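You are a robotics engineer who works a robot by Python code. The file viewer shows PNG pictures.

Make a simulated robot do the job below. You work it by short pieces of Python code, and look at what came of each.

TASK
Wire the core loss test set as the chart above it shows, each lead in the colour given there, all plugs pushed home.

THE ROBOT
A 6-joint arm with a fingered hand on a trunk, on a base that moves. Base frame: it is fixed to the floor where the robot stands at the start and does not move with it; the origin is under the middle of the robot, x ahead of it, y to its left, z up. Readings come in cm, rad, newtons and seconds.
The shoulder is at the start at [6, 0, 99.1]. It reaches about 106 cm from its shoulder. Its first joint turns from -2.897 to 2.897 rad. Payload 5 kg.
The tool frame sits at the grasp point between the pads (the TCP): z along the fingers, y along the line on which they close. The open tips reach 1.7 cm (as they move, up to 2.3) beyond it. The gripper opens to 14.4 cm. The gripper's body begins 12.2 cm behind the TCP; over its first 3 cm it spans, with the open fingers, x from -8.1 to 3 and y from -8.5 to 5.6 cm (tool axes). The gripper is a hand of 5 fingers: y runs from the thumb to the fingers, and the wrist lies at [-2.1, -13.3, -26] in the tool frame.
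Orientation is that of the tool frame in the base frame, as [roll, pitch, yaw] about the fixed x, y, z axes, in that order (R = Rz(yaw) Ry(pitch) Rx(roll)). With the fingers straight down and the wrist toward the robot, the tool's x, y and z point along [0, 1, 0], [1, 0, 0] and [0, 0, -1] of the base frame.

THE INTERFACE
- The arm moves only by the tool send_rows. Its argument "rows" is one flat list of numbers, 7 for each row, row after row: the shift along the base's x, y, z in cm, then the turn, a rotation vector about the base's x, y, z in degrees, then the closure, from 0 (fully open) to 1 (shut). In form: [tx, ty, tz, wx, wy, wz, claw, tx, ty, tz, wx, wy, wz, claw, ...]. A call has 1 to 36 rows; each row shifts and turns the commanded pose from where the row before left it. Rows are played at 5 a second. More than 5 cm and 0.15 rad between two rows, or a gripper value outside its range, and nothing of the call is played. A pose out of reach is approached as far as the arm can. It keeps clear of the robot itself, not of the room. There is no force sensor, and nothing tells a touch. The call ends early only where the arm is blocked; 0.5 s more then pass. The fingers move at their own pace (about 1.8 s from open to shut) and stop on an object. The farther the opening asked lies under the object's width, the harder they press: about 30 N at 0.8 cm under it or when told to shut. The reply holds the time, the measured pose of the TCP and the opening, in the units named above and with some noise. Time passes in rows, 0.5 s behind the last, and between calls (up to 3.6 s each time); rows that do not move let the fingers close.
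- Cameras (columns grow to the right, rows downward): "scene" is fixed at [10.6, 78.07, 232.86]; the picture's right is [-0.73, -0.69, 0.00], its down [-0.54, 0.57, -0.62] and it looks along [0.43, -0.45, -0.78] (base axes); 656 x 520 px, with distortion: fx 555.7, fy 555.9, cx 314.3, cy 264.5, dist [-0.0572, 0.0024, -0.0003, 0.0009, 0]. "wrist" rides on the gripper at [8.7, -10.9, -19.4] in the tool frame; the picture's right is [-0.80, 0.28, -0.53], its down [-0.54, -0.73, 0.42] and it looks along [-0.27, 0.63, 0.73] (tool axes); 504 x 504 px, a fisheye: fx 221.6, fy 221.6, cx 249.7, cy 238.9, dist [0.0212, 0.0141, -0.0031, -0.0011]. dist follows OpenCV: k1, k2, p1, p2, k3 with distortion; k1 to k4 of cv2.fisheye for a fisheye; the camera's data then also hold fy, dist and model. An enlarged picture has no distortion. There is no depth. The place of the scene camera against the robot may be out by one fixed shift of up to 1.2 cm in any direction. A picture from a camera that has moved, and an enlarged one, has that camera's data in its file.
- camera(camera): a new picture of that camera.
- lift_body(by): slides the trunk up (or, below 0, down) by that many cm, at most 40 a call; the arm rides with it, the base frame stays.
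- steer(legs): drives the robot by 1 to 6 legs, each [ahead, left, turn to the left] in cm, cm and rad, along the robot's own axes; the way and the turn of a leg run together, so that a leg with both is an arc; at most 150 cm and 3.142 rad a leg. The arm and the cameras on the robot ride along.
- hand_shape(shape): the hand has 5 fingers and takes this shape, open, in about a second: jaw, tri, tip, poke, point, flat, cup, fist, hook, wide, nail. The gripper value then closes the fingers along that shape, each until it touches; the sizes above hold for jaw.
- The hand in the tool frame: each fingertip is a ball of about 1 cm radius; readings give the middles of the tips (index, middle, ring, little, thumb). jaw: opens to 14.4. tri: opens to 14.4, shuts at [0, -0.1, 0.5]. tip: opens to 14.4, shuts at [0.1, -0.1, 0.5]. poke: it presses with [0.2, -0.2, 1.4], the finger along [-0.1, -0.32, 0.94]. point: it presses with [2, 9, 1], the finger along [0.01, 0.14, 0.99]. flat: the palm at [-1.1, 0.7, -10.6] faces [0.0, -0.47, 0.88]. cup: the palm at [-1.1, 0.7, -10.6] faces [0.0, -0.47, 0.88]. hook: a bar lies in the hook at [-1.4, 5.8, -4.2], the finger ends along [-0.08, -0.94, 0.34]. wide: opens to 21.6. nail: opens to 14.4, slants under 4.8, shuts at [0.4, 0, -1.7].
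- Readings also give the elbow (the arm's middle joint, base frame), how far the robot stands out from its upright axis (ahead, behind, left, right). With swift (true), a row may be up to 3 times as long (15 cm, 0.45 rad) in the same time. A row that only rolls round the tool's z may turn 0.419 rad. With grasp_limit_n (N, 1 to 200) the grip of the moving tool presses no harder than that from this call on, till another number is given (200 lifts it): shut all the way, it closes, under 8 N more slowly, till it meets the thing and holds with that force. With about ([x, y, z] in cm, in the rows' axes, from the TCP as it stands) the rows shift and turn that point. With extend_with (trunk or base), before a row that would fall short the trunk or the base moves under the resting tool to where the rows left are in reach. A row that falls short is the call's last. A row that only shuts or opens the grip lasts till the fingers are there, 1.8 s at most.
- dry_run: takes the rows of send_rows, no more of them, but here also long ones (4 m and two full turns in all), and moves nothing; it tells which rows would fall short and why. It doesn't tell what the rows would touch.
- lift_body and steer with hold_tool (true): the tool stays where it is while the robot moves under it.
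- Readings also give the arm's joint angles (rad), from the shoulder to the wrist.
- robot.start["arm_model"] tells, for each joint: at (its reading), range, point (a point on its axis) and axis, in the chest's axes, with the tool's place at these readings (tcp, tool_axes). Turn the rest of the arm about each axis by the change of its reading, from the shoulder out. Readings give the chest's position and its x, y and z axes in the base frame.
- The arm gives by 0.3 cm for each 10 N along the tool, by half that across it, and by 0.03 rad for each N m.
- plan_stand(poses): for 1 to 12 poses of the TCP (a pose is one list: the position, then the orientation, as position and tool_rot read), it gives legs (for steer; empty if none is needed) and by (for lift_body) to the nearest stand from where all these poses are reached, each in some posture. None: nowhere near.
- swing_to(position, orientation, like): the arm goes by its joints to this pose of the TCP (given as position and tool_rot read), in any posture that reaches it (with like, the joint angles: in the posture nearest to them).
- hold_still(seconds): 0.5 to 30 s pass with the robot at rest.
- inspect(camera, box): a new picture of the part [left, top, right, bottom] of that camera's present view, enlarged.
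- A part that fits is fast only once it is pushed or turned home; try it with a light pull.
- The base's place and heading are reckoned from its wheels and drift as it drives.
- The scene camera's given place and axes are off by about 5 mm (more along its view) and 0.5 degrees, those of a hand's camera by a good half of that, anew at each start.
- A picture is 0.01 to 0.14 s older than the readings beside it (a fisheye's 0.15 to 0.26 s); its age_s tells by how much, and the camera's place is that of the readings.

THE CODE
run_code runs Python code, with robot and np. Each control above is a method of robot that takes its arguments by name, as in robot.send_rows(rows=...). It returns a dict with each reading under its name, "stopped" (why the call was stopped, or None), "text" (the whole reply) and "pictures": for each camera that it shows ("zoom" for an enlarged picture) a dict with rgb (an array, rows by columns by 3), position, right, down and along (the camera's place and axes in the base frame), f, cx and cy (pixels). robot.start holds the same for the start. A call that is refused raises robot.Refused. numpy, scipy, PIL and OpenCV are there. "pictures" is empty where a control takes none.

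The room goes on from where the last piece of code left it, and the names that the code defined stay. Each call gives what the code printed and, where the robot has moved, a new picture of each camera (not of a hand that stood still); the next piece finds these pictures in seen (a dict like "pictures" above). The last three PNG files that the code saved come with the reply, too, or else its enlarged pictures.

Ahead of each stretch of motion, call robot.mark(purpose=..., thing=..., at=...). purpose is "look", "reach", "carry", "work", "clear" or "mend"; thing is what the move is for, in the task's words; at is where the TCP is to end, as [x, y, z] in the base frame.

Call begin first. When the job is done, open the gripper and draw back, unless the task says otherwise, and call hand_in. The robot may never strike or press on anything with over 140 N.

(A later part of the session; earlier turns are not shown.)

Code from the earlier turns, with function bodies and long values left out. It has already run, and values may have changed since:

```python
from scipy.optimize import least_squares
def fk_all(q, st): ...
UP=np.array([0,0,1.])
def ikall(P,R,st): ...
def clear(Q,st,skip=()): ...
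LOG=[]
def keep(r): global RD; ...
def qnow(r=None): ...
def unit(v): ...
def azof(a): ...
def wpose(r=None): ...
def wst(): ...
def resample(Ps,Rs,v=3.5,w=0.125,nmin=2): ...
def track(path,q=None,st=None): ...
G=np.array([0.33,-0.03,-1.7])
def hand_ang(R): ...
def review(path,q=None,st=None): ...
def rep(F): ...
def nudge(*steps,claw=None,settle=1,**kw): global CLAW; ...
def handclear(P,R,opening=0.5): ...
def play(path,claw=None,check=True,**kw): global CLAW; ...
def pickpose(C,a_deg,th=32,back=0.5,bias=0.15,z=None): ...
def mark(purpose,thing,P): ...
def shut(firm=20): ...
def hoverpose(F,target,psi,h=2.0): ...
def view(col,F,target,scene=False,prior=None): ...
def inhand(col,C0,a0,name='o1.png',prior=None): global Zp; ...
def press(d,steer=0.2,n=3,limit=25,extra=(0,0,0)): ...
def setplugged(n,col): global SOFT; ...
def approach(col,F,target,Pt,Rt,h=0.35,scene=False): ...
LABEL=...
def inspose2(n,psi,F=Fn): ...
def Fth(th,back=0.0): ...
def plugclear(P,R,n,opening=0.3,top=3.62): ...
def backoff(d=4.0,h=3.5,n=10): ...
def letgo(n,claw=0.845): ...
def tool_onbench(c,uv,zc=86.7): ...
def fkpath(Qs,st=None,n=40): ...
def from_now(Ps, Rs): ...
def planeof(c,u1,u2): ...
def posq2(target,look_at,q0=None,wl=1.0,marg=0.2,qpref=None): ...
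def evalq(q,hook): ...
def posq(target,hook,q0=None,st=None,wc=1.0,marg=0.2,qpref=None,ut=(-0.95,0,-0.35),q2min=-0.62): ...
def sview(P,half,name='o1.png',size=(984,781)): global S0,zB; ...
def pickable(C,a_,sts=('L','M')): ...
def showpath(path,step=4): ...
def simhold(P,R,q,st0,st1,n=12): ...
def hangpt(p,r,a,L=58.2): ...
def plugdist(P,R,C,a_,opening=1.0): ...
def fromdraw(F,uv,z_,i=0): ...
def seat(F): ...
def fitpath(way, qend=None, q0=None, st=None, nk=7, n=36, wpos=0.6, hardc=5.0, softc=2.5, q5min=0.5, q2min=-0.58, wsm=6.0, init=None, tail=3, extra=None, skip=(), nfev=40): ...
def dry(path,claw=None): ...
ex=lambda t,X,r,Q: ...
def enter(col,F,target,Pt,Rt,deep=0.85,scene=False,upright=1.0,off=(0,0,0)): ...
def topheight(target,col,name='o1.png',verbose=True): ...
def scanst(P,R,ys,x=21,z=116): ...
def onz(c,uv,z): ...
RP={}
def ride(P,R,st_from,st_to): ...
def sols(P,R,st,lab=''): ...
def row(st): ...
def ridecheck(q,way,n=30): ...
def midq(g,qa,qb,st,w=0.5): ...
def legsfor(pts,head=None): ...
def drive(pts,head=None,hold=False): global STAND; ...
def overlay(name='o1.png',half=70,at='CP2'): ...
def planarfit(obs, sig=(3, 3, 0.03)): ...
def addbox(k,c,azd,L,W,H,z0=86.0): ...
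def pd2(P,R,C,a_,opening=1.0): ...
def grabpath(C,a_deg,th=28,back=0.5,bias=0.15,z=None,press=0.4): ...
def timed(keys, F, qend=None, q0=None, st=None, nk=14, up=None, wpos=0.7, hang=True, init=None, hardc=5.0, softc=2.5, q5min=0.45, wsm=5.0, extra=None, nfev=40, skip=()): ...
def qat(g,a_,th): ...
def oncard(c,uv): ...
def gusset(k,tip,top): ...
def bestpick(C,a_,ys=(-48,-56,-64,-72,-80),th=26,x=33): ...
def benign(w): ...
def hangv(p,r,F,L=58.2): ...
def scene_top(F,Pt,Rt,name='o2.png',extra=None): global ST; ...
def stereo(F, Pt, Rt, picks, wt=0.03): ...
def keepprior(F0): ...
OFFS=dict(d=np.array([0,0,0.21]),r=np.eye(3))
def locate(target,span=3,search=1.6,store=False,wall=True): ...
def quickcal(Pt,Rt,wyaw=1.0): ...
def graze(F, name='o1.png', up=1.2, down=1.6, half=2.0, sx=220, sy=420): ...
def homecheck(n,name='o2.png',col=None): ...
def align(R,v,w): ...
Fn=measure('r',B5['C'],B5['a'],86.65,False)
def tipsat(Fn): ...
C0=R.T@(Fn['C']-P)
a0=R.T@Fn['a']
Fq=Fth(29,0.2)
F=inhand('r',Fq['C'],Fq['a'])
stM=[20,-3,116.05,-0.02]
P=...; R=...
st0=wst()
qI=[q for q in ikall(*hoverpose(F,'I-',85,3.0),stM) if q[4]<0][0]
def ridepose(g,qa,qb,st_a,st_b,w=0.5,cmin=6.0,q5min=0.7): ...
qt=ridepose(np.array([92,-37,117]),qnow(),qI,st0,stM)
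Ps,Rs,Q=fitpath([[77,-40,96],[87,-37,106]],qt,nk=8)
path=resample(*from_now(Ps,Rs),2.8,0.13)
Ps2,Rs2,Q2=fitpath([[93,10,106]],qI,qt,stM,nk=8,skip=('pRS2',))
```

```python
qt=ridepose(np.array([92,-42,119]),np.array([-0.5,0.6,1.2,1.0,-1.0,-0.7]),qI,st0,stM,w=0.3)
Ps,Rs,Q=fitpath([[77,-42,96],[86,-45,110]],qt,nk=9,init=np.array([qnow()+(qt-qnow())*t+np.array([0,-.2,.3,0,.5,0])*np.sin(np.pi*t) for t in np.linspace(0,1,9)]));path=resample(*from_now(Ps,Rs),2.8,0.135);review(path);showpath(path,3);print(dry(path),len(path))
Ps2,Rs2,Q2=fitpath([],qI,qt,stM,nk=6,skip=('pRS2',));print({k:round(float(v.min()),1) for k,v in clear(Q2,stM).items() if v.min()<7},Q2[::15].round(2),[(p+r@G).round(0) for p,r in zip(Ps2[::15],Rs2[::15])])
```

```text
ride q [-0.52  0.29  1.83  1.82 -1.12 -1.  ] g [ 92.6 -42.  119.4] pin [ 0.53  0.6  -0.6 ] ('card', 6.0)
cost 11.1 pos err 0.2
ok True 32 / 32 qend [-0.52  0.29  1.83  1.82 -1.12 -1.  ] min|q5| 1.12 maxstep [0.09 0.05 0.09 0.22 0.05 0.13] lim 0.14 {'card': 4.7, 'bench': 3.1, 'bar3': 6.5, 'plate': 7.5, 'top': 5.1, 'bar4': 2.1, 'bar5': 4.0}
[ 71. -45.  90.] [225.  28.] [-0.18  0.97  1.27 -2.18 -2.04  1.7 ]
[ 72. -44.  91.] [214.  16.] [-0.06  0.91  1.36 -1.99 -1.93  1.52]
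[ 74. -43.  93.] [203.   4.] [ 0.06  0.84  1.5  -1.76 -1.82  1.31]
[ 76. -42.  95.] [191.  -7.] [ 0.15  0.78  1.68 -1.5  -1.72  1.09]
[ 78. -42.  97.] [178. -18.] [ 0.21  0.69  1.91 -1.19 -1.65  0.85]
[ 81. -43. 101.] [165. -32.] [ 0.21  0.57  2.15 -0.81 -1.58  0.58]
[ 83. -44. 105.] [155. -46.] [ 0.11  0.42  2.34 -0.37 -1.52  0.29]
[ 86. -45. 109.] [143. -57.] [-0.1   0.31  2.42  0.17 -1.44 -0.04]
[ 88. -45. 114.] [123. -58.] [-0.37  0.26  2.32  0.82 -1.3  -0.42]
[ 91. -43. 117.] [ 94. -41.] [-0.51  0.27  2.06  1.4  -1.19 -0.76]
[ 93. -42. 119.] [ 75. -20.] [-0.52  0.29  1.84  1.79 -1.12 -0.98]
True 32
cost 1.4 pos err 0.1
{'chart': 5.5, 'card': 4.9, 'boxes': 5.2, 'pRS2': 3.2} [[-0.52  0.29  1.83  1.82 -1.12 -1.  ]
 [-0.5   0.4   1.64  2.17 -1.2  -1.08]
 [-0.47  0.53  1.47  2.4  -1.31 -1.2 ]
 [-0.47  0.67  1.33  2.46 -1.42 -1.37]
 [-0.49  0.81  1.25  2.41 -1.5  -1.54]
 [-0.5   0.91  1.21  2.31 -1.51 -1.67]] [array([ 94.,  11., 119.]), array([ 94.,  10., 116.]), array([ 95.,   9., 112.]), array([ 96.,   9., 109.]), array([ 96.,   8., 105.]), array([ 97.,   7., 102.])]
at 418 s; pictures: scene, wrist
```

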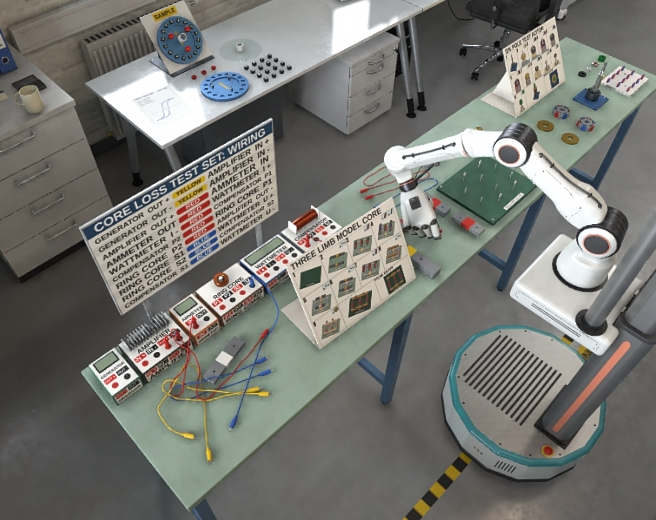

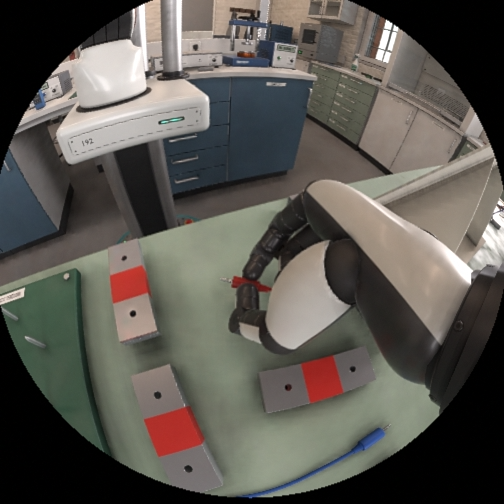

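```python
play(path,1.0)
assert not RD['stopped'];print(ridecheck(qnow(),[np.array(wst()),np.array(stM)]))
drive([stM[:2]],None)
overlay('o2.png',45,'I-')
F=inhand('r',F['C'],F['a']);seat(F)
```

```text
t 425.3 stop None pos [95.62, -39.19, 118.19] rot [2.485, 0.219, 1.172] w 0.23 tips [0.49, 1.0, -1.6] [0.35, -1.47, -1.67] q [-0.52  0.28  1.83  1.81 -1.11 -1.  ] st [ 21.87 -54.51 116.15   0.02]
  err [ 0.05 -0.18 -0.12] [-6.  3.  5.] rows 32
('card', 5.9)
legs [[-0.058, 52.675, 0.0]]
t 428.6 stop None pos [93.83, 12.66, 118.26] rot [2.488, 0.219, 1.173] w 0.23 tips [0.49, 1.0, -1.6] [0.35, -1.47, -1.67] q [-0.52  0.29  1.83  1.82 -1.12 -1.  ] st [ 20.39  -3.6  116.16   0.03]
stand 8 [ 19.56  -4.74 116.06  -0.01]
C [ 0.39 -0.11 -0.78] a [ 0.9  -0.03  0.43] theta 25.3 tip [ 2.88 -0.18  0.39] rms 0.19 {'side': 24, 'rel': 12, 'pin': 13, 'tip': 1, 'front': 18, 'frontp': 11, 'rear': 1, 'rearin': 12} [ 5.12  5.74  1.69 -0.22]
tips along/perp (index, thumb) [-0.29, 0.78, -0.38, 0.78]
at 429 s; pictures: scene, wrist, o2.png, o1.png
```

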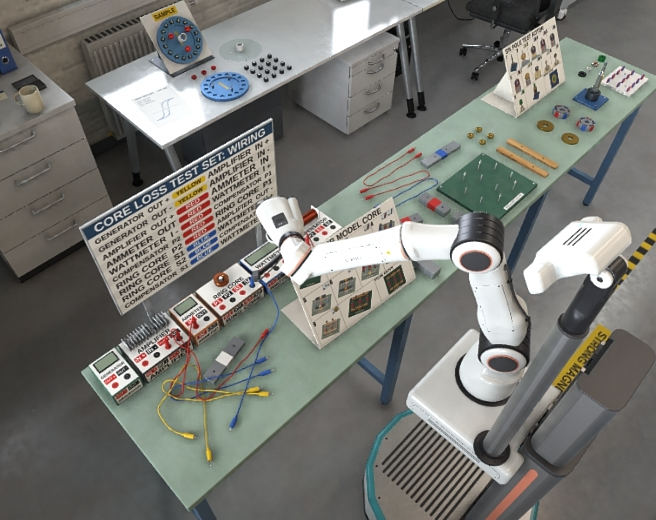

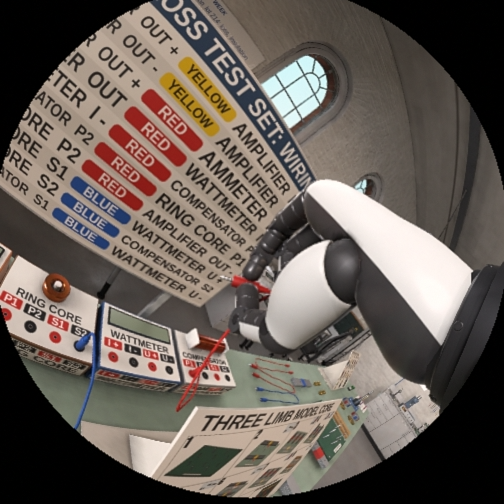

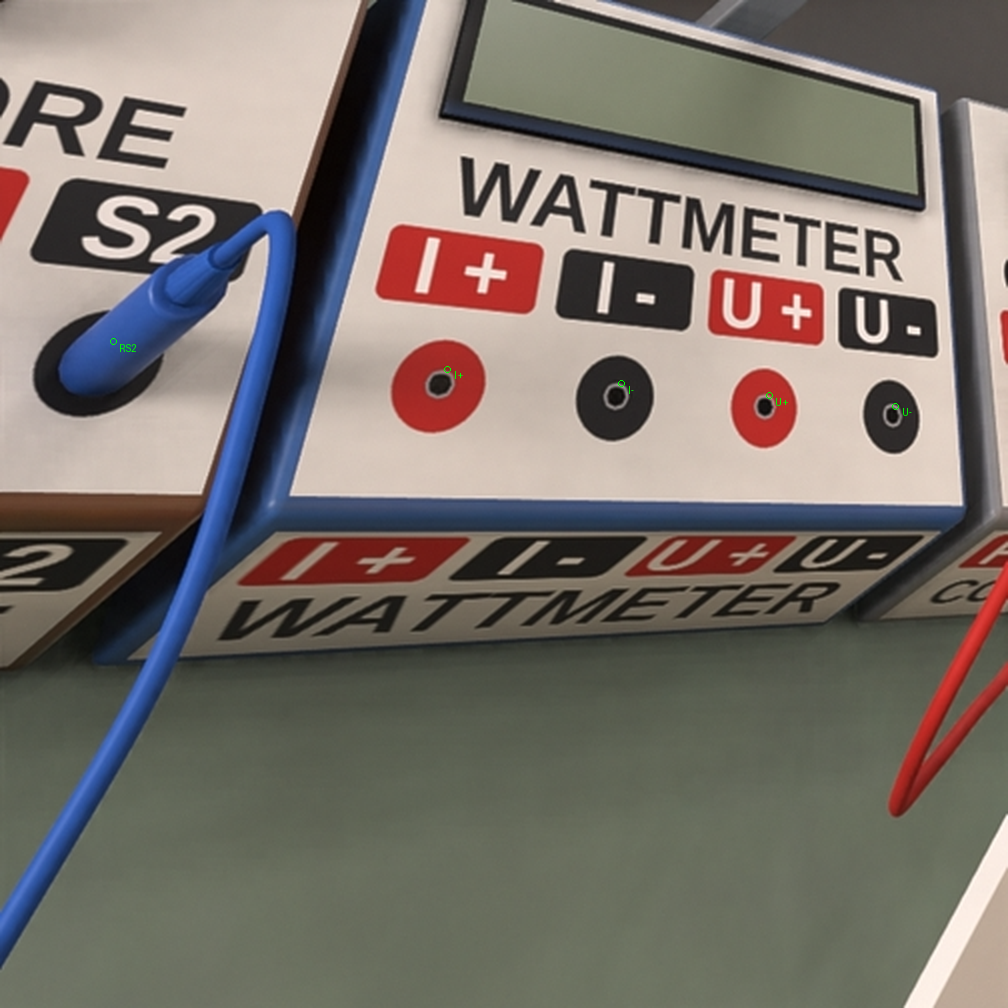

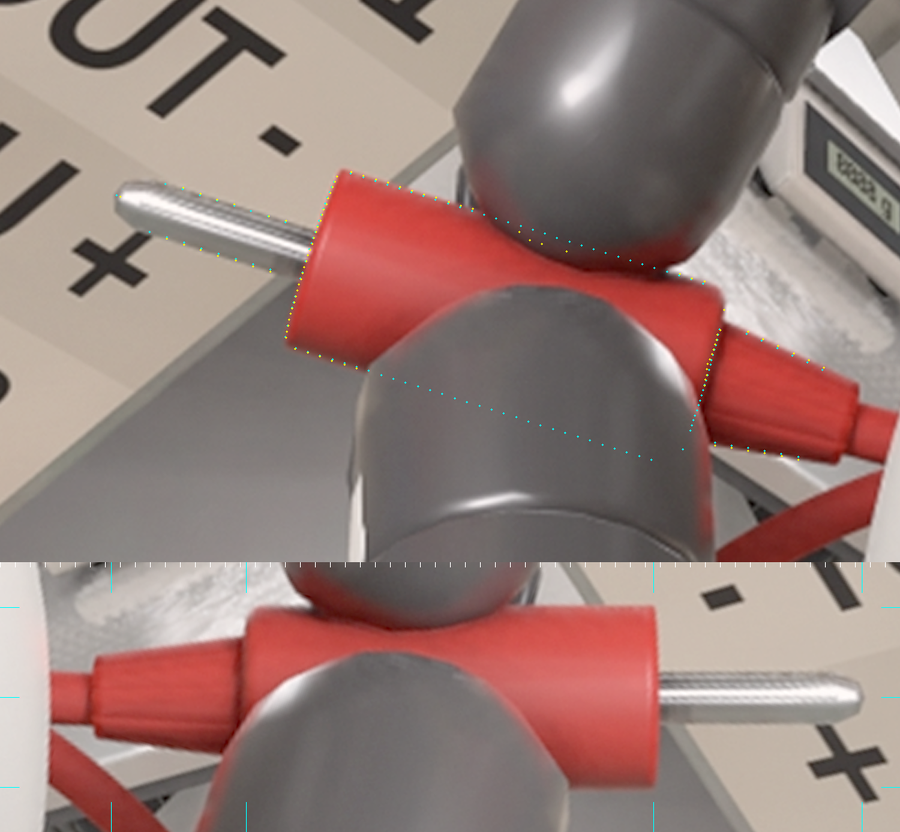

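```python
Pt,Rt,obs=locate('I-',span=4,store=True);quickcal(Pt,Rt);print(OFFS['d'])
def hover(F,n,psi,h):
    P,R=hoverpose(F,n,psi,h);return P-OFFS['d'],R
qe=[q for q in ikall(*hover(F,'I-',85,2.6),wst()) if q[4]<0][0]
Ps,Rs,Q=fitpath([[93.5,7,106]],qe,nk=6,skip=('pRS2',));path=resample(*from_now(Ps,Rs),2.4,0.11);review(path);assert dry(path)
play(path+[path[-1]]*2,1.0)
F,Pt,Rt=view('r',F,'I-',True);seat(F)
```

```text
pnp ['I+', 'I-', 'U+', 'U-', 'CP2', 'CS1', 'CS2'] e 0.17 shift [ 0.2  -0.03  0.15]
stand 8 [ 0.47 -4.09 -0.1   0.    0.   -0.04] [ 19.7   -4.45 116.06  -0.01]
[0.   0.   0.15]
cost 3.6 pos err 0.6
ok True 24 / 24 qend [-0.52  1.06  1.12  2.24 -1.54 -1.83] min|q5| 1.13 maxstep [0.02 0.07 0.1  0.11 0.09 0.07] lim 0.14 {'chart': 5.5, 'card': 4.8, 'boxes': 4.6, 'bar': 7.8, 'toroid': 7.4, 'pRS2': 2.1}
t 434.5 stop None pos [97.62, 8.95, 97.42] rot [3.071, 1.128, 1.459] w 0.16 tips [0.56, 0.94, -1.47] [0.38, -1.44, -1.67] q [-0.52  1.05  1.13  2.24 -1.54 -1.82] st [ 20.39  -3.55 116.03   0.03]
  err [-0.11 -0.04  0.06] [ 1. -3. -4.] rows 26
C [ 0.4  -0.12 -0.78] a [ 0.91 -0.01  0.41] theta 24.2 tip [ 2.91 -0.16  0.35] rms 0.24 {'side': 24, 'rel': 6, 'pin': 16, 'tip': 1, 'front': 15, 'frontp': 11, 'rear': 1, 'rearin': 9} [ 2.97  4.17  2.4  -0.22]
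pnp ['I+', 'U+', 'RS1', 'RP2', 'CS2'] e 0.24 shift [ 0.06 -0.03  0.09]
tip-socket [-0.01 -0.03  2.59] tilt 1.4
  along view 0.02 across -0.02 axis [ 0.02  0.02 -1.  ]
tips along/perp (index, thumb) [-0.16, 0.7, -0.37, 0.81]
at 435 s; pictures: scene, wrist, o1.png, o2.png
```

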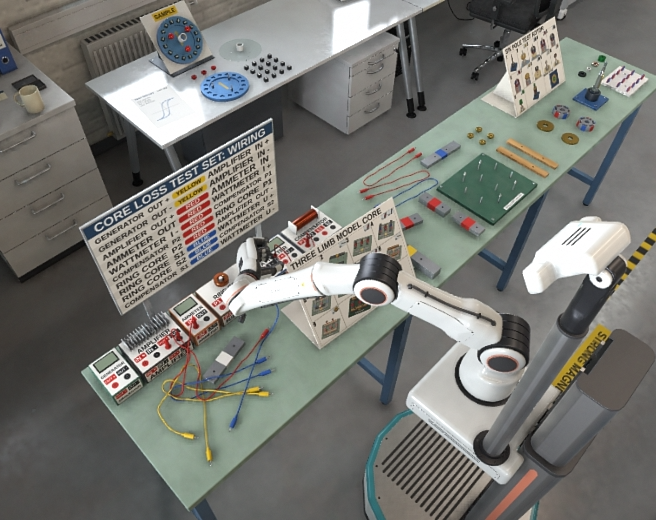

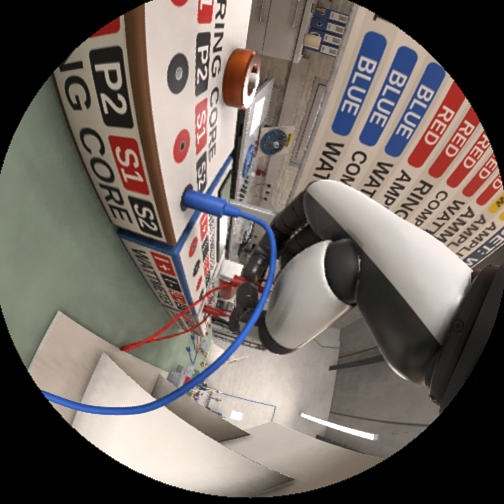

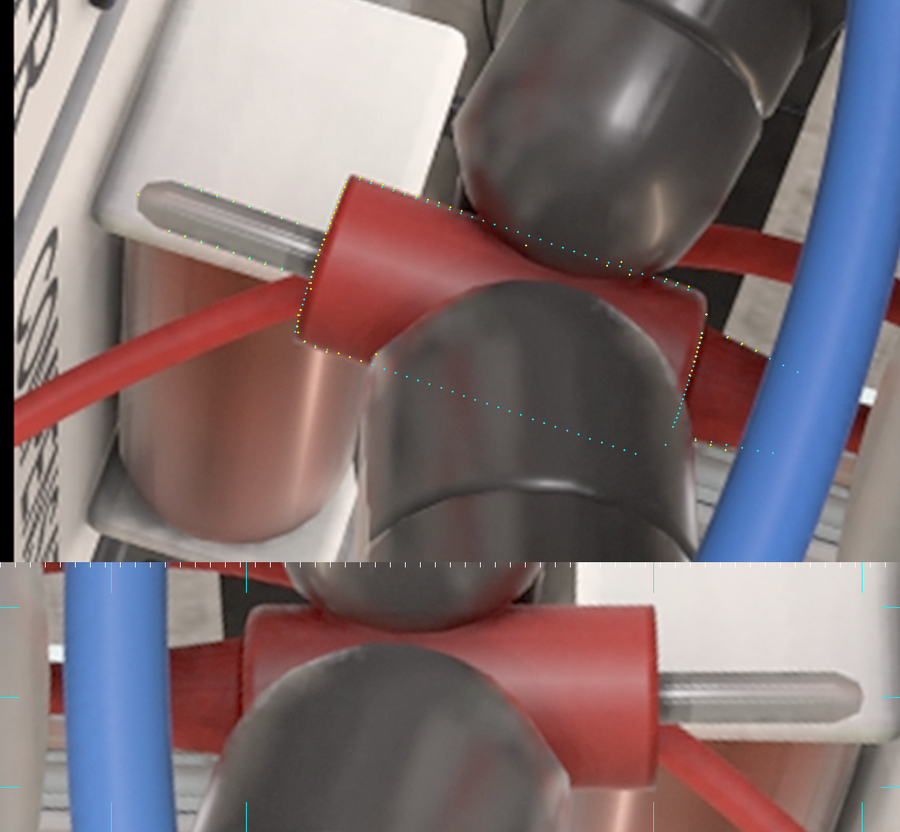

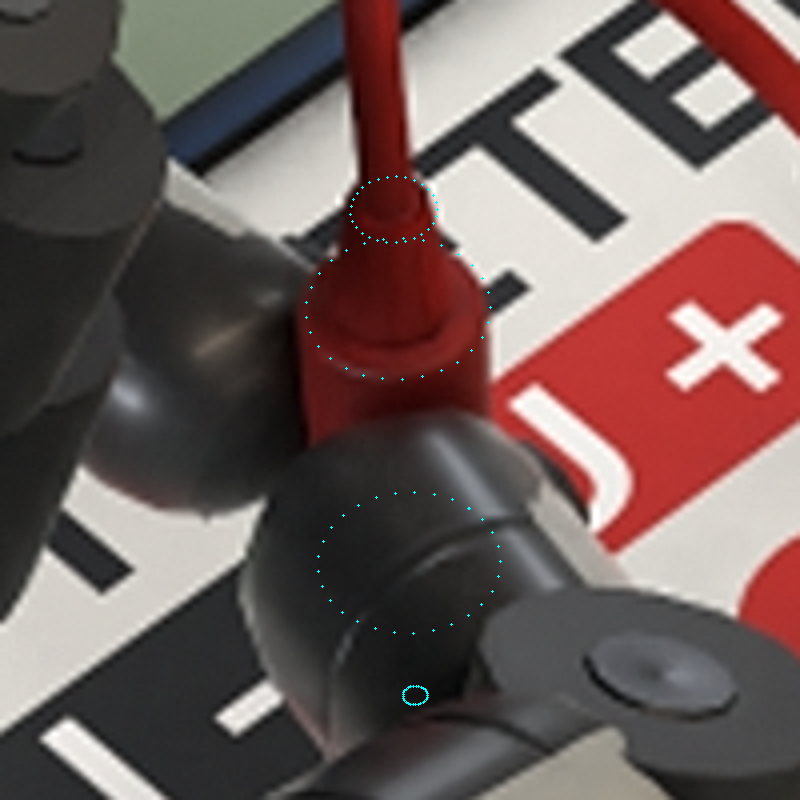

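```python
F,Pt,Rt=approach('r',F,'I-',Pt,Rt,h=0.4,scene=True)
graze(F,'o3.png',up=0.5,down=1.3,sy=500)
```

```text
tip-socket [-0.01 -0.03  2.59] tilt 1.4
t 435.8 stop None pos [97.68, 8.99, 95.1] rot [3.107, 1.147, 1.494] w 0.15 tips [0.56, 0.94, -1.47] [0.32, -1.55, -1.7] q [-0.52  1.1   1.09  2.24 -1.55 -1.83] st [ 20.39  -3.55 116.03   0.03]
  err [-0.   -0.03 -0.14] [-1. -1.  2.] rows 6
C [ 0.41 -0.16 -0.81] a [ 0.92 -0.04  0.4 ] theta 23.7 tip [ 2.92 -0.28  0.29] rms 0.24 {'side': 17, 'rel': 4, 'pin': 13, 'tip': 1, 'front': 18, 'frontp': 11, 'rear': 1, 'rearin': 0} [ 2.7   2.98  1.45 -0.23]
pnp ['I+', 'U+', 'RS1', 'RP2'] e 0.38 shift [0.09 0.06 0.22]
tip-socket [-0.08  0.13  0.4 ] tilt 1.7
  along view -0.15 across -0.03 axis [-0.03  0.01 -1.  ]
picture right = world [-0.93 -0.38  0.02]
at 436 s; pictures: scene, wrist, o1.png, o2.png, o3.png
```

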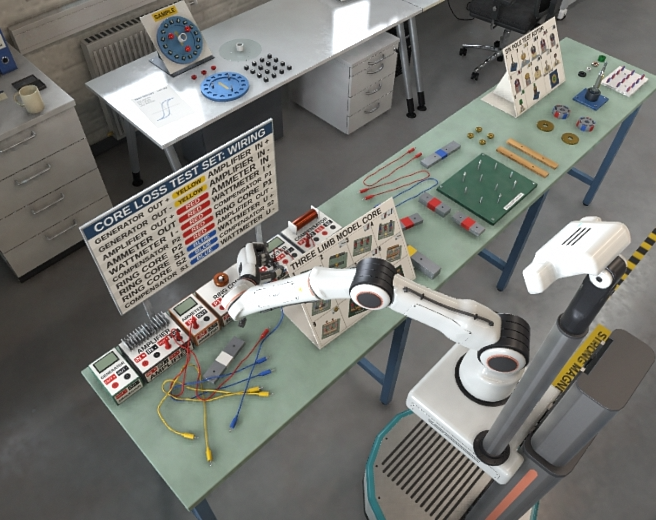

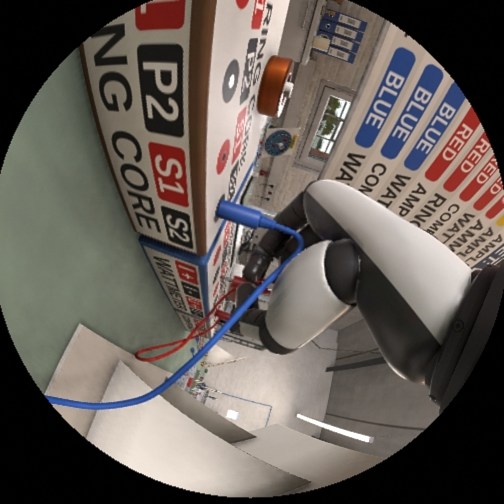

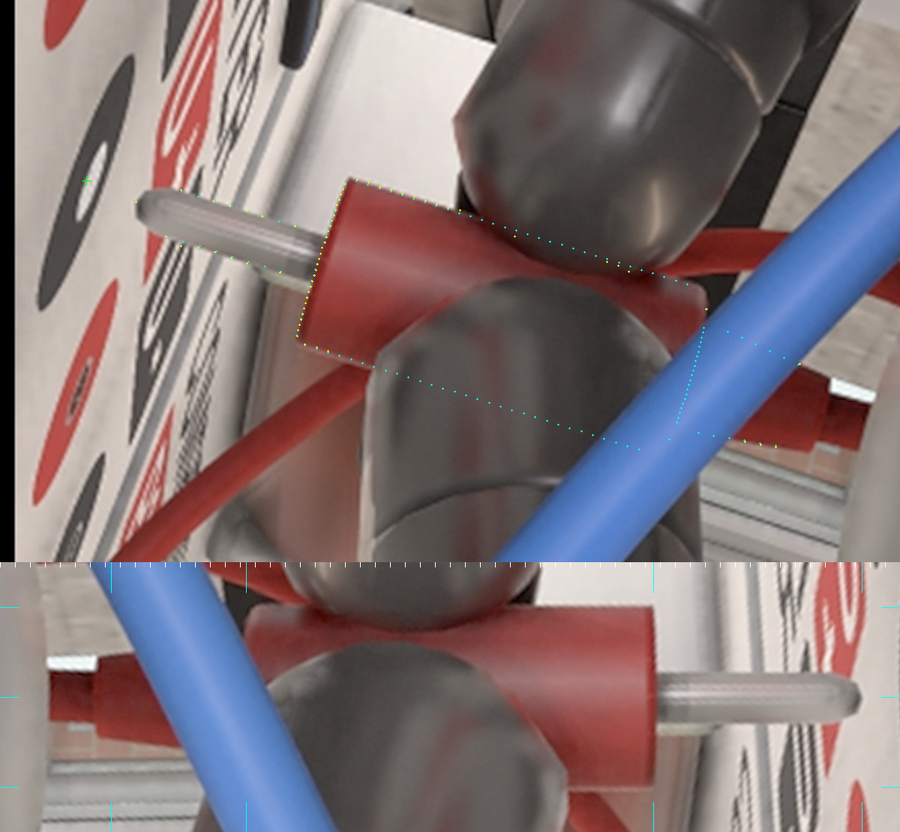

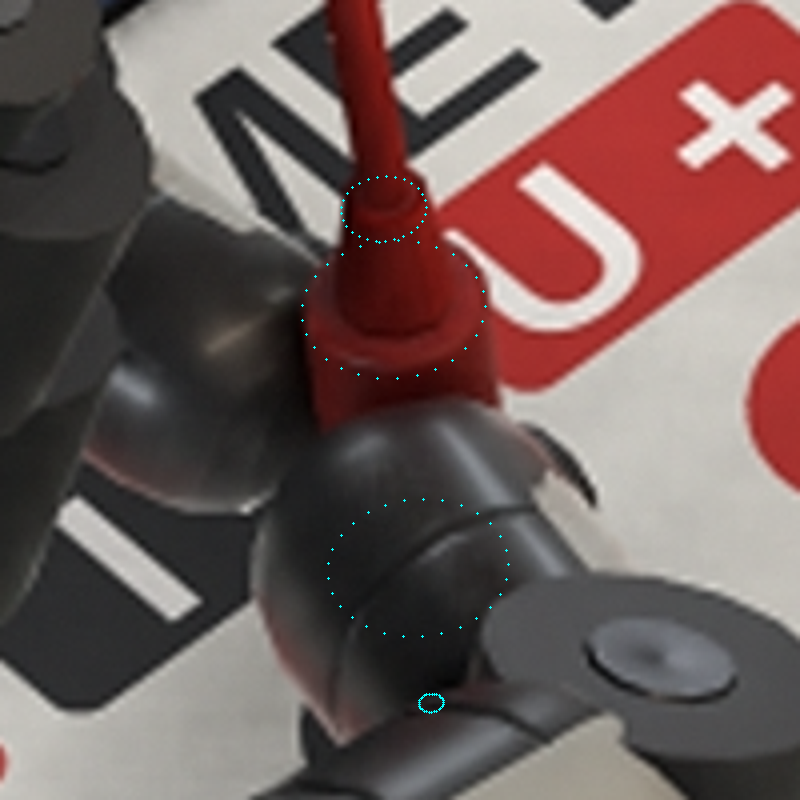

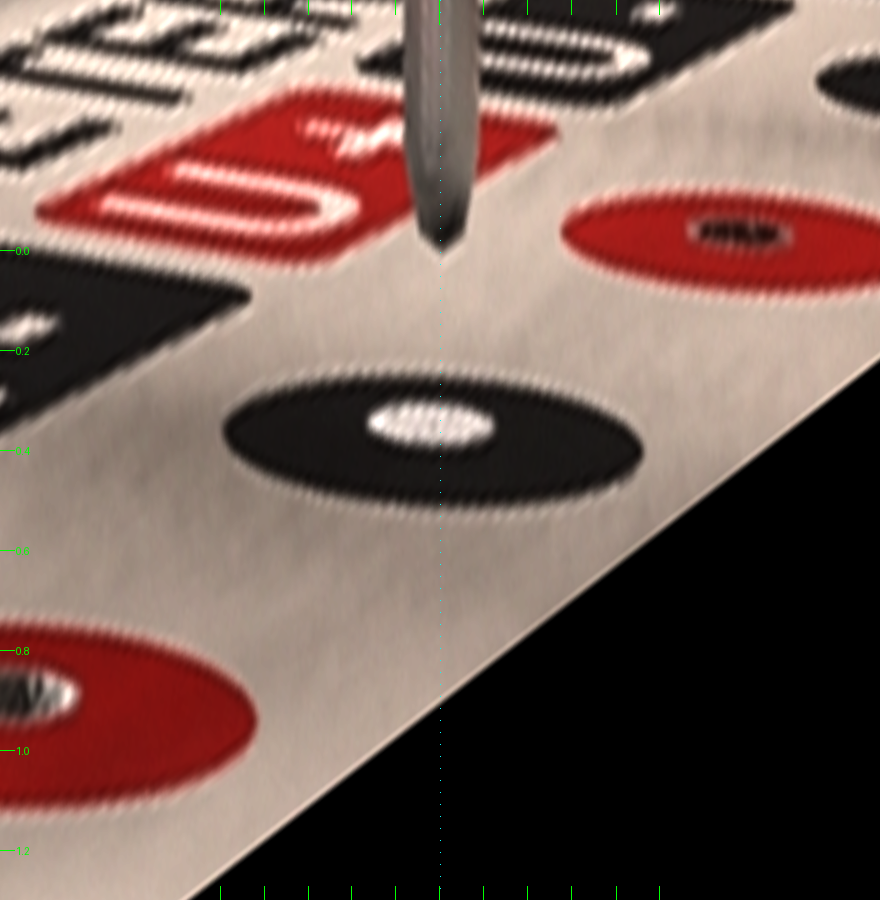

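```python
mark('work','plug into '+LABEL['I-'],wpose()[0]-[0,0,1.8])
nudge([0.055,-0.06,-0.15],[0,0,-0.2],[0,0,-0.3],[0,0,-0.3],[0,0,-0.3],claw=1.0,settle=1)
graze(F,'o1.png',up=2.2,down=0.3,sy=300);homecheck('I-')
```

```text
t 437.4 stop None pos [97.83, 9.0, 94.15] rot [3.103, 1.147, 1.49] w 0.14 tips [0.56, 0.94, -1.47] [0.29, -1.4, -1.82] q [-0.52  1.12  1.08  2.23 -1.54 -1.82] st [ 20.38  -3.55 116.03   0.03]
picture right = world [-0.93 -0.38  0.02]
at 437 s; pictures: scene, wrist, o1.png, o2.png
```

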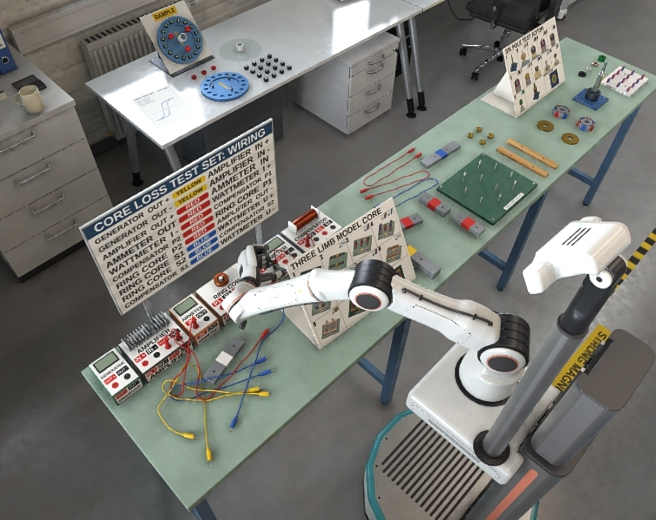

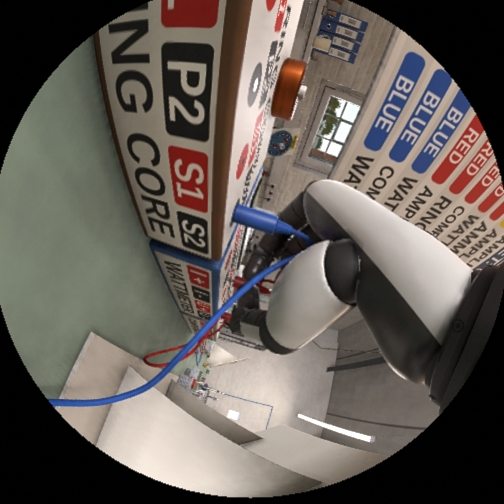

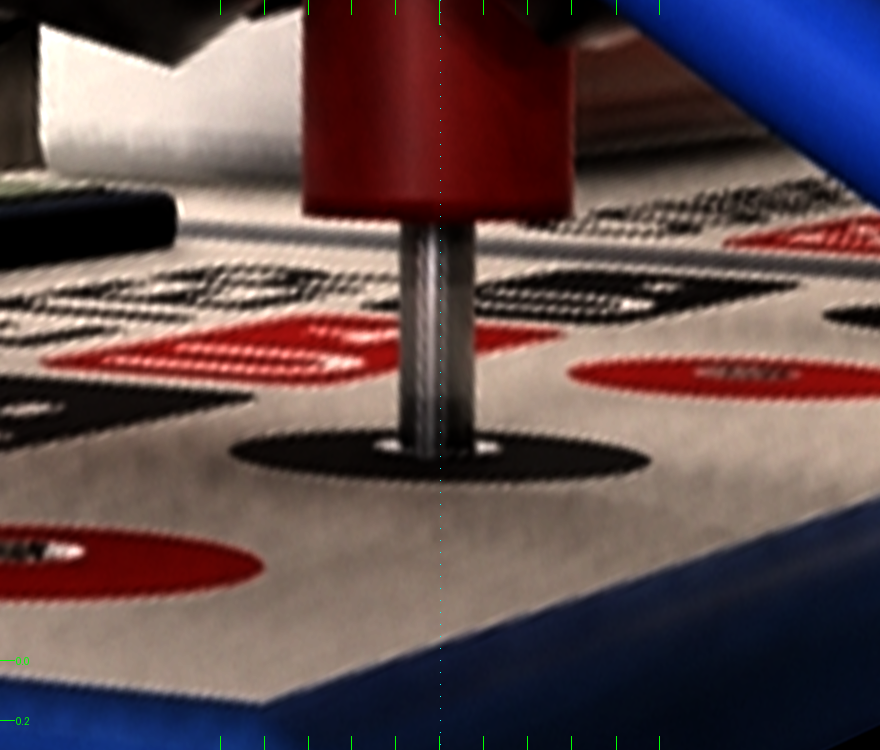

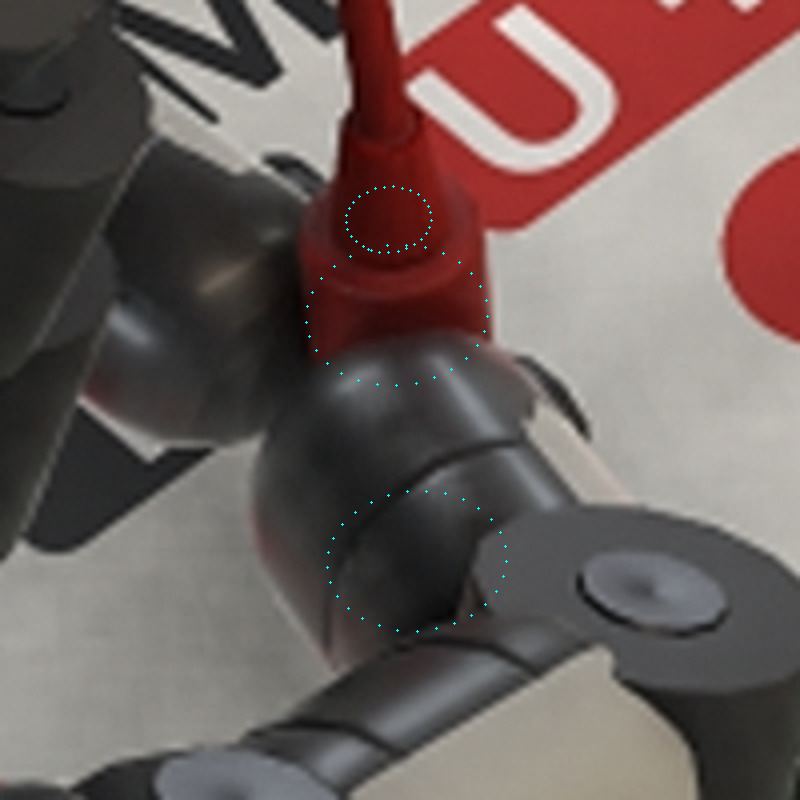

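```python
press(1.6,steer=0.05,n=5,limit=28)
graze(F,'o1.png',up=2.6,down=0.0,sy=300);homecheck('I-')
```

```text
t 438.9 stop None pos [97.88, 9.11, 93.06] rot [3.1, 1.147, 1.488] w 0.0 tips [0.56, 0.94, -1.47] [0.0, -1.33, -1.65] q [-0.52  1.15  1.07  2.23 -1.54 -1.81] st [ 20.34  -3.42 116.13   0.03]
picture right = world [-0.93 -0.38  0.02]
at 439 s; pictures: scene, wrist, o1.png, o2.png
```

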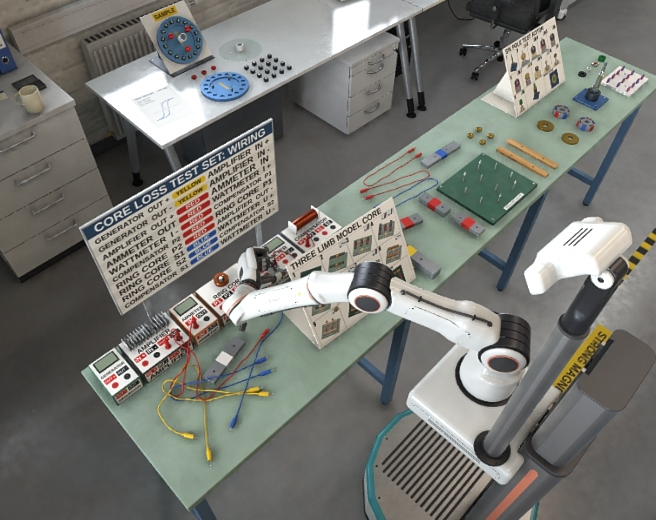

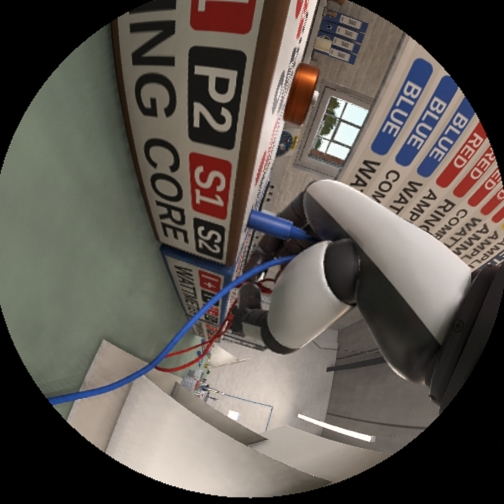

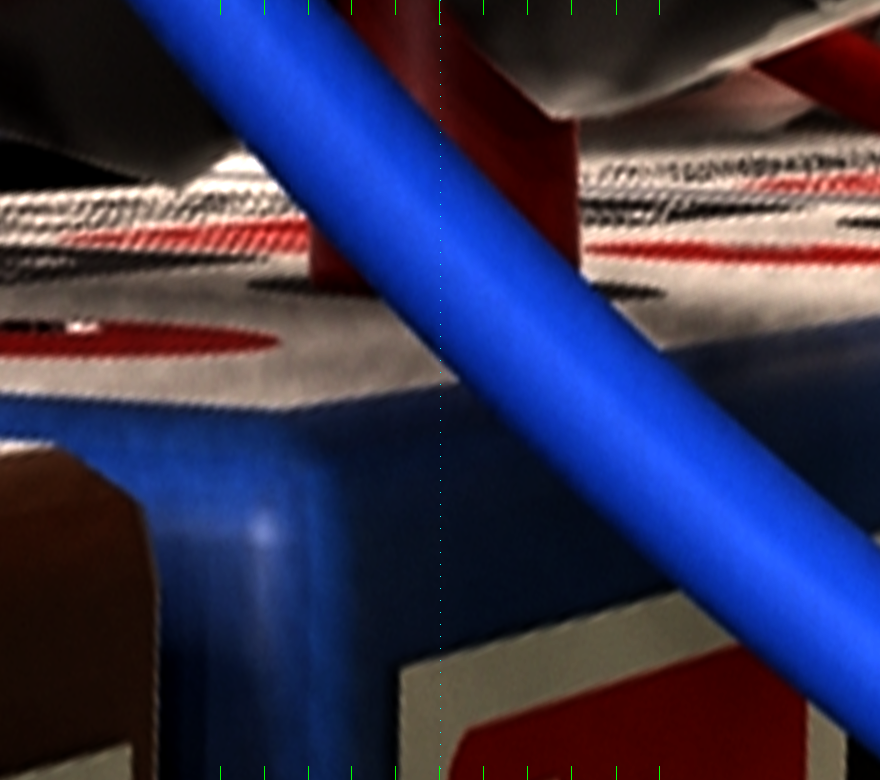

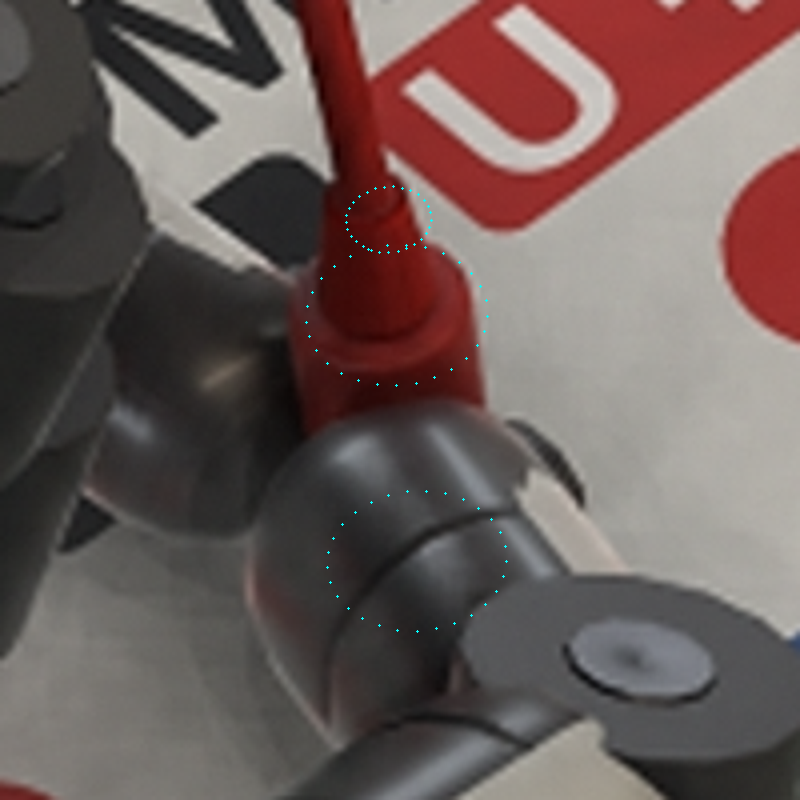

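```python
nudge([-0.1,0,0.6],[0,0,0.5],claw=1.0,settle=1)
graze(F,'o1.png',up=2.6,down=0.0,sy=300);homecheck('I-')
```

```text
t 440.0 stop None pos [97.76, 8.97, 93.4] rot [3.107, 1.146, 1.493] w 0.0 tips [0.56, 0.94, -1.47] [0.21, -1.35, -1.7] q [-0.52  1.13  1.09  2.23 -1.54 -1.81] st [ 20.58  -3.5  116.13   0.03]
picture right = world [-0.93 -0.38  0.02]
at 440 s; pictures: scene, wrist, o1.png, o2.png
```

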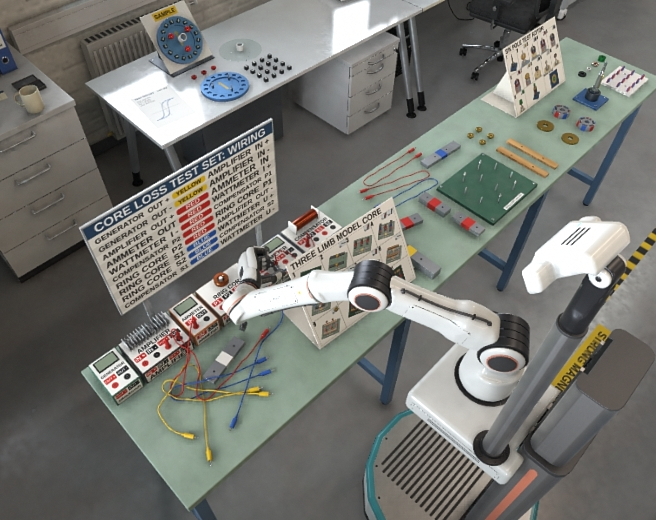

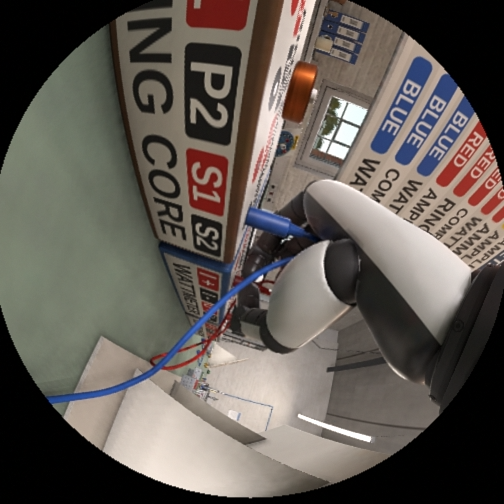

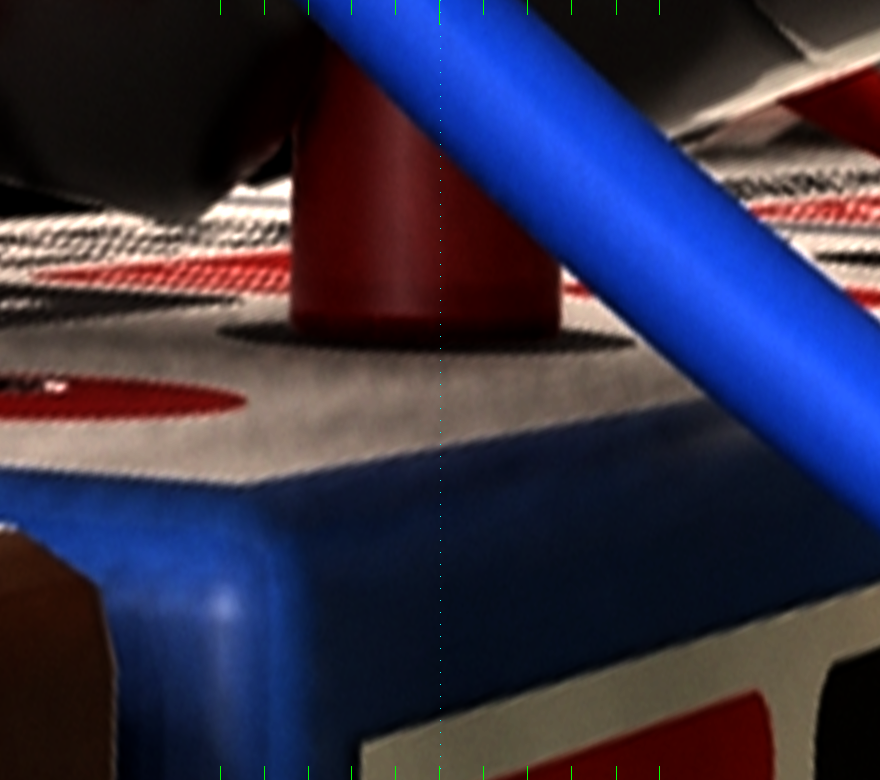

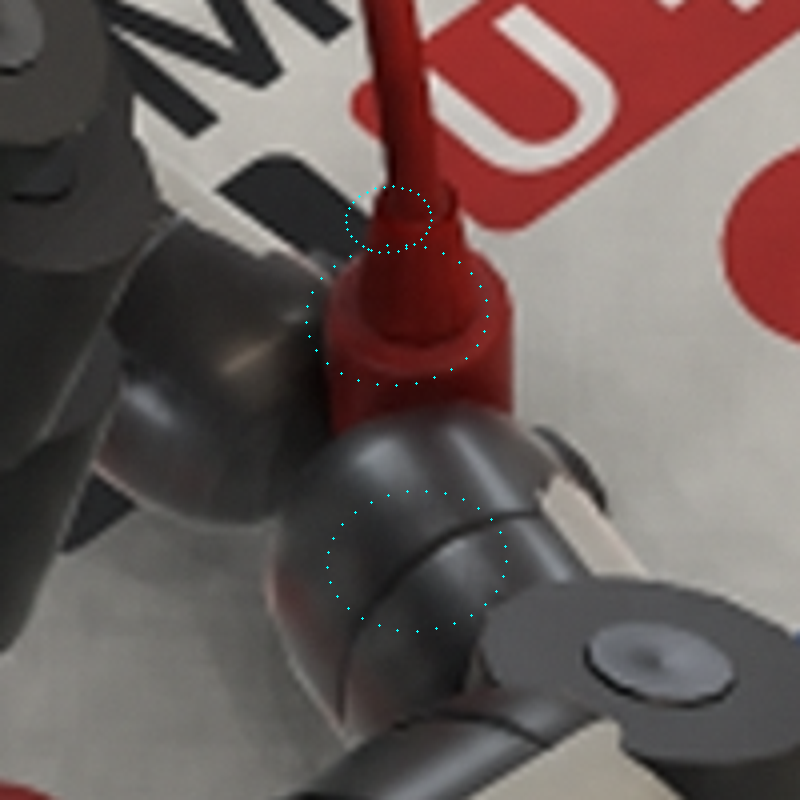

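```python
setplugged('I-','r')
stR=[33,-62,116.05,-0.02];st0=wst();way=[np.array(st0),np.array([21,-35,116.05,-0.02]),np.array(stR)]
bA,bB=RP['bA'],RP['bB']
for dy in (18,22,26):
    Pg,Rg=pickpose(bA['C']-0.45*bA['a'],azof(bA['a'])+dy,28,0,0);o,_=handclear(Pg,Rg,1.0);print(dy,pd2(Pg,Rg,bB['C'],82),pd2(Pg,Rg,RP['nB']['C'],70),{k:round(float(v),1) for k,v in o.items() if v<3})
Pg,Rg=pickpose(bA['C']-0.45*bA['a'],azof(bA['a'])+22,28,0,0);qp=[q for q in sols(Pg+[0,0,8],Rg,stR) if q[4]<0][0]
def ridepose(g,qa,qb,way,w=0.5,cmin=6.0,q5min=0.7,qi=None):
    sts=[a*(1-t)+b*t for a,b in zip(way[:-1],way[1:]) for t in np.linspace(0,1,9)]
    def res(q):
        p,r,*_=fk_all(q,way[0]);c=[min(v[0] for k,v in clear(q[None],s).items() if k in('card','chart','gusR','gusL')) for s in sts]
        return np.r_[0.5*(p+r@G-g),(q-qa)*(1-w),(q-qb)*w,2*np.maximum(0,cmin-np.array(c)),10*max(0,q5min+q[4])]
    q=least_squares(res,(np.array(qa)+qb)/2 if qi is None else qi,max_nfev=25).x;p,r,*_=fk_all(q,way[0]);print('ride q',q,'g',(p+r@G).round(1),np.round(hand_ang(r)),ridecheck(q,way));return q
qt=ridepose(np.array([84,12,122]),qnow(),qp,way,qi=np.array([-0.3,0.1,1.9,0.6,-0.9,-0.2]))
pre=backoff(2.5,5);Q0,ok=track(resample(*pre,1.5,0.1))
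Ps,Rs,Q=fitpath([[93,11,109]],qt,Q0[-1],nk=7,skip=('pRS2','pI-'));Ps=pre[0][:-1]+Ps;Rs=pre[1][:-1]+Rs
path=resample(Ps,Rs,2.8,0.13);review(path);showpath(path,3);print(dry(path))
Ps2,Rs2,Q2=fitpath([],qp,qt,stR,nk=6);print({k:round(float(v.min()),1) for k,v in clear(Q2,stR).items() if v.min()<7},Q2[::18].round(2))
```

```text
18 body -0.20(12) cone -0.24 pin 2.05 body 0.65(19) cone 0.98 pin 1.34 {'bench': 0.3, 'top': 2.4}
22 body -0.04(12) cone -0.18 pin 2.21 body 0.65(19) cone 0.95 pin 1.37 {'bench': 0.3, 'top': 2.4}
26 body 0.13(12) cone -0.07 pin 2.38 body 0.65(19) cone 0.81 pin 1.44 {'bench': 0.3, 'top': 2.4}
 [([-0.06, 0.44, 2.06, -1.44, -0.59, 1.87], ('plate', 16.4)), ([-0.06, 0.44, 2.06, 1.4, 0.59, -1.57], ('plate', 16.4))]
ride q [-0.4  -0.12  2.38  0.94 -0.7   0.45] g [ 84.1  12.  122.4] [48. 55.] ('card', 6.0)
cost 24.9 pos err 1.6
ok True 39 / 39 qend [-0.4  -0.12  2.38  0.94 -0.7   0.45] min|q5| 0.70 maxstep [0.03 0.1  0.13 0.16 0.07 0.16] lim 0.14 {'chart': 5.3, 'card': 3.8, 'boxes': 1.1, 'bench': 5.8, 'bar': 4.3, 'toroid': 4.8, 'top': 7.9, 'pRS2': -1.3, 'pI-': -0.1}
[98.  7. 94.] [ 85. -66.] [-0.52  1.13  1.07  2.24 -1.55 -1.82]
[ 98.   9. 100.] [ 86. -67.] [-0.55  1.07  1.01  2.34 -1.6  -2.  ]
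[ 96.  10. 103.] [ 92. -71.] [-0.55  1.01  0.99  2.5  -1.59 -2.45]
[ 94.  11. 110.] [105. -62.] [-0.52  0.81  1.05  2.72 -1.5  -2.81]
[ 91.  11. 114.] [113. -73.] [-0.6   0.58  1.41  2.41 -1.33 -2.84]
[ 89.  12. 117.] [119. -79.] [-0.65  0.37  1.78  1.96 -1.18 -2.48]
[ 88.  12. 119.] [122. -71.] [-0.64  0.23  1.97  1.7  -1.09 -2.03]
[ 87.  11. 119.] [121. -61.] [-0.6   0.14  2.08  1.52 -1.02 -1.61]
[ 86.  12. 120.] [114. -49.] [-0.57  0.06  2.17  1.38 -0.96 -1.2 ]
[ 86.  12. 121.] [100. -28.] [-0.53 -0.01  2.24  1.25 -0.9  -0.79]
[ 85.  12. 121.] [80.  8.] [-0.48 -0.06  2.29  1.14 -0.83 -0.39]
[ 85.  12. 122.] [62. 38.] [-0.44 -0.09  2.34  1.05 -0.77 -0.  ]
[ 84.  12. 122.] [50. 53.] [-0.41 -0.12  2.37  0.96 -0.71  0.36]
True
cost 2.6 pos err 0.0
{} [[-0.4  -0.12  2.38  0.94 -0.7   0.45]
 [-0.29 -0.05  2.42  0.45 -0.63  0.72]
 [-0.19  0.04  2.4  -0.04 -0.59  1.  ]
 [-0.11  0.16  2.33 -0.52 -0.57  1.29]
 [-0.07  0.3   2.21 -1.   -0.58  1.59]]
at 440 s; pictures: scene, wrist
```

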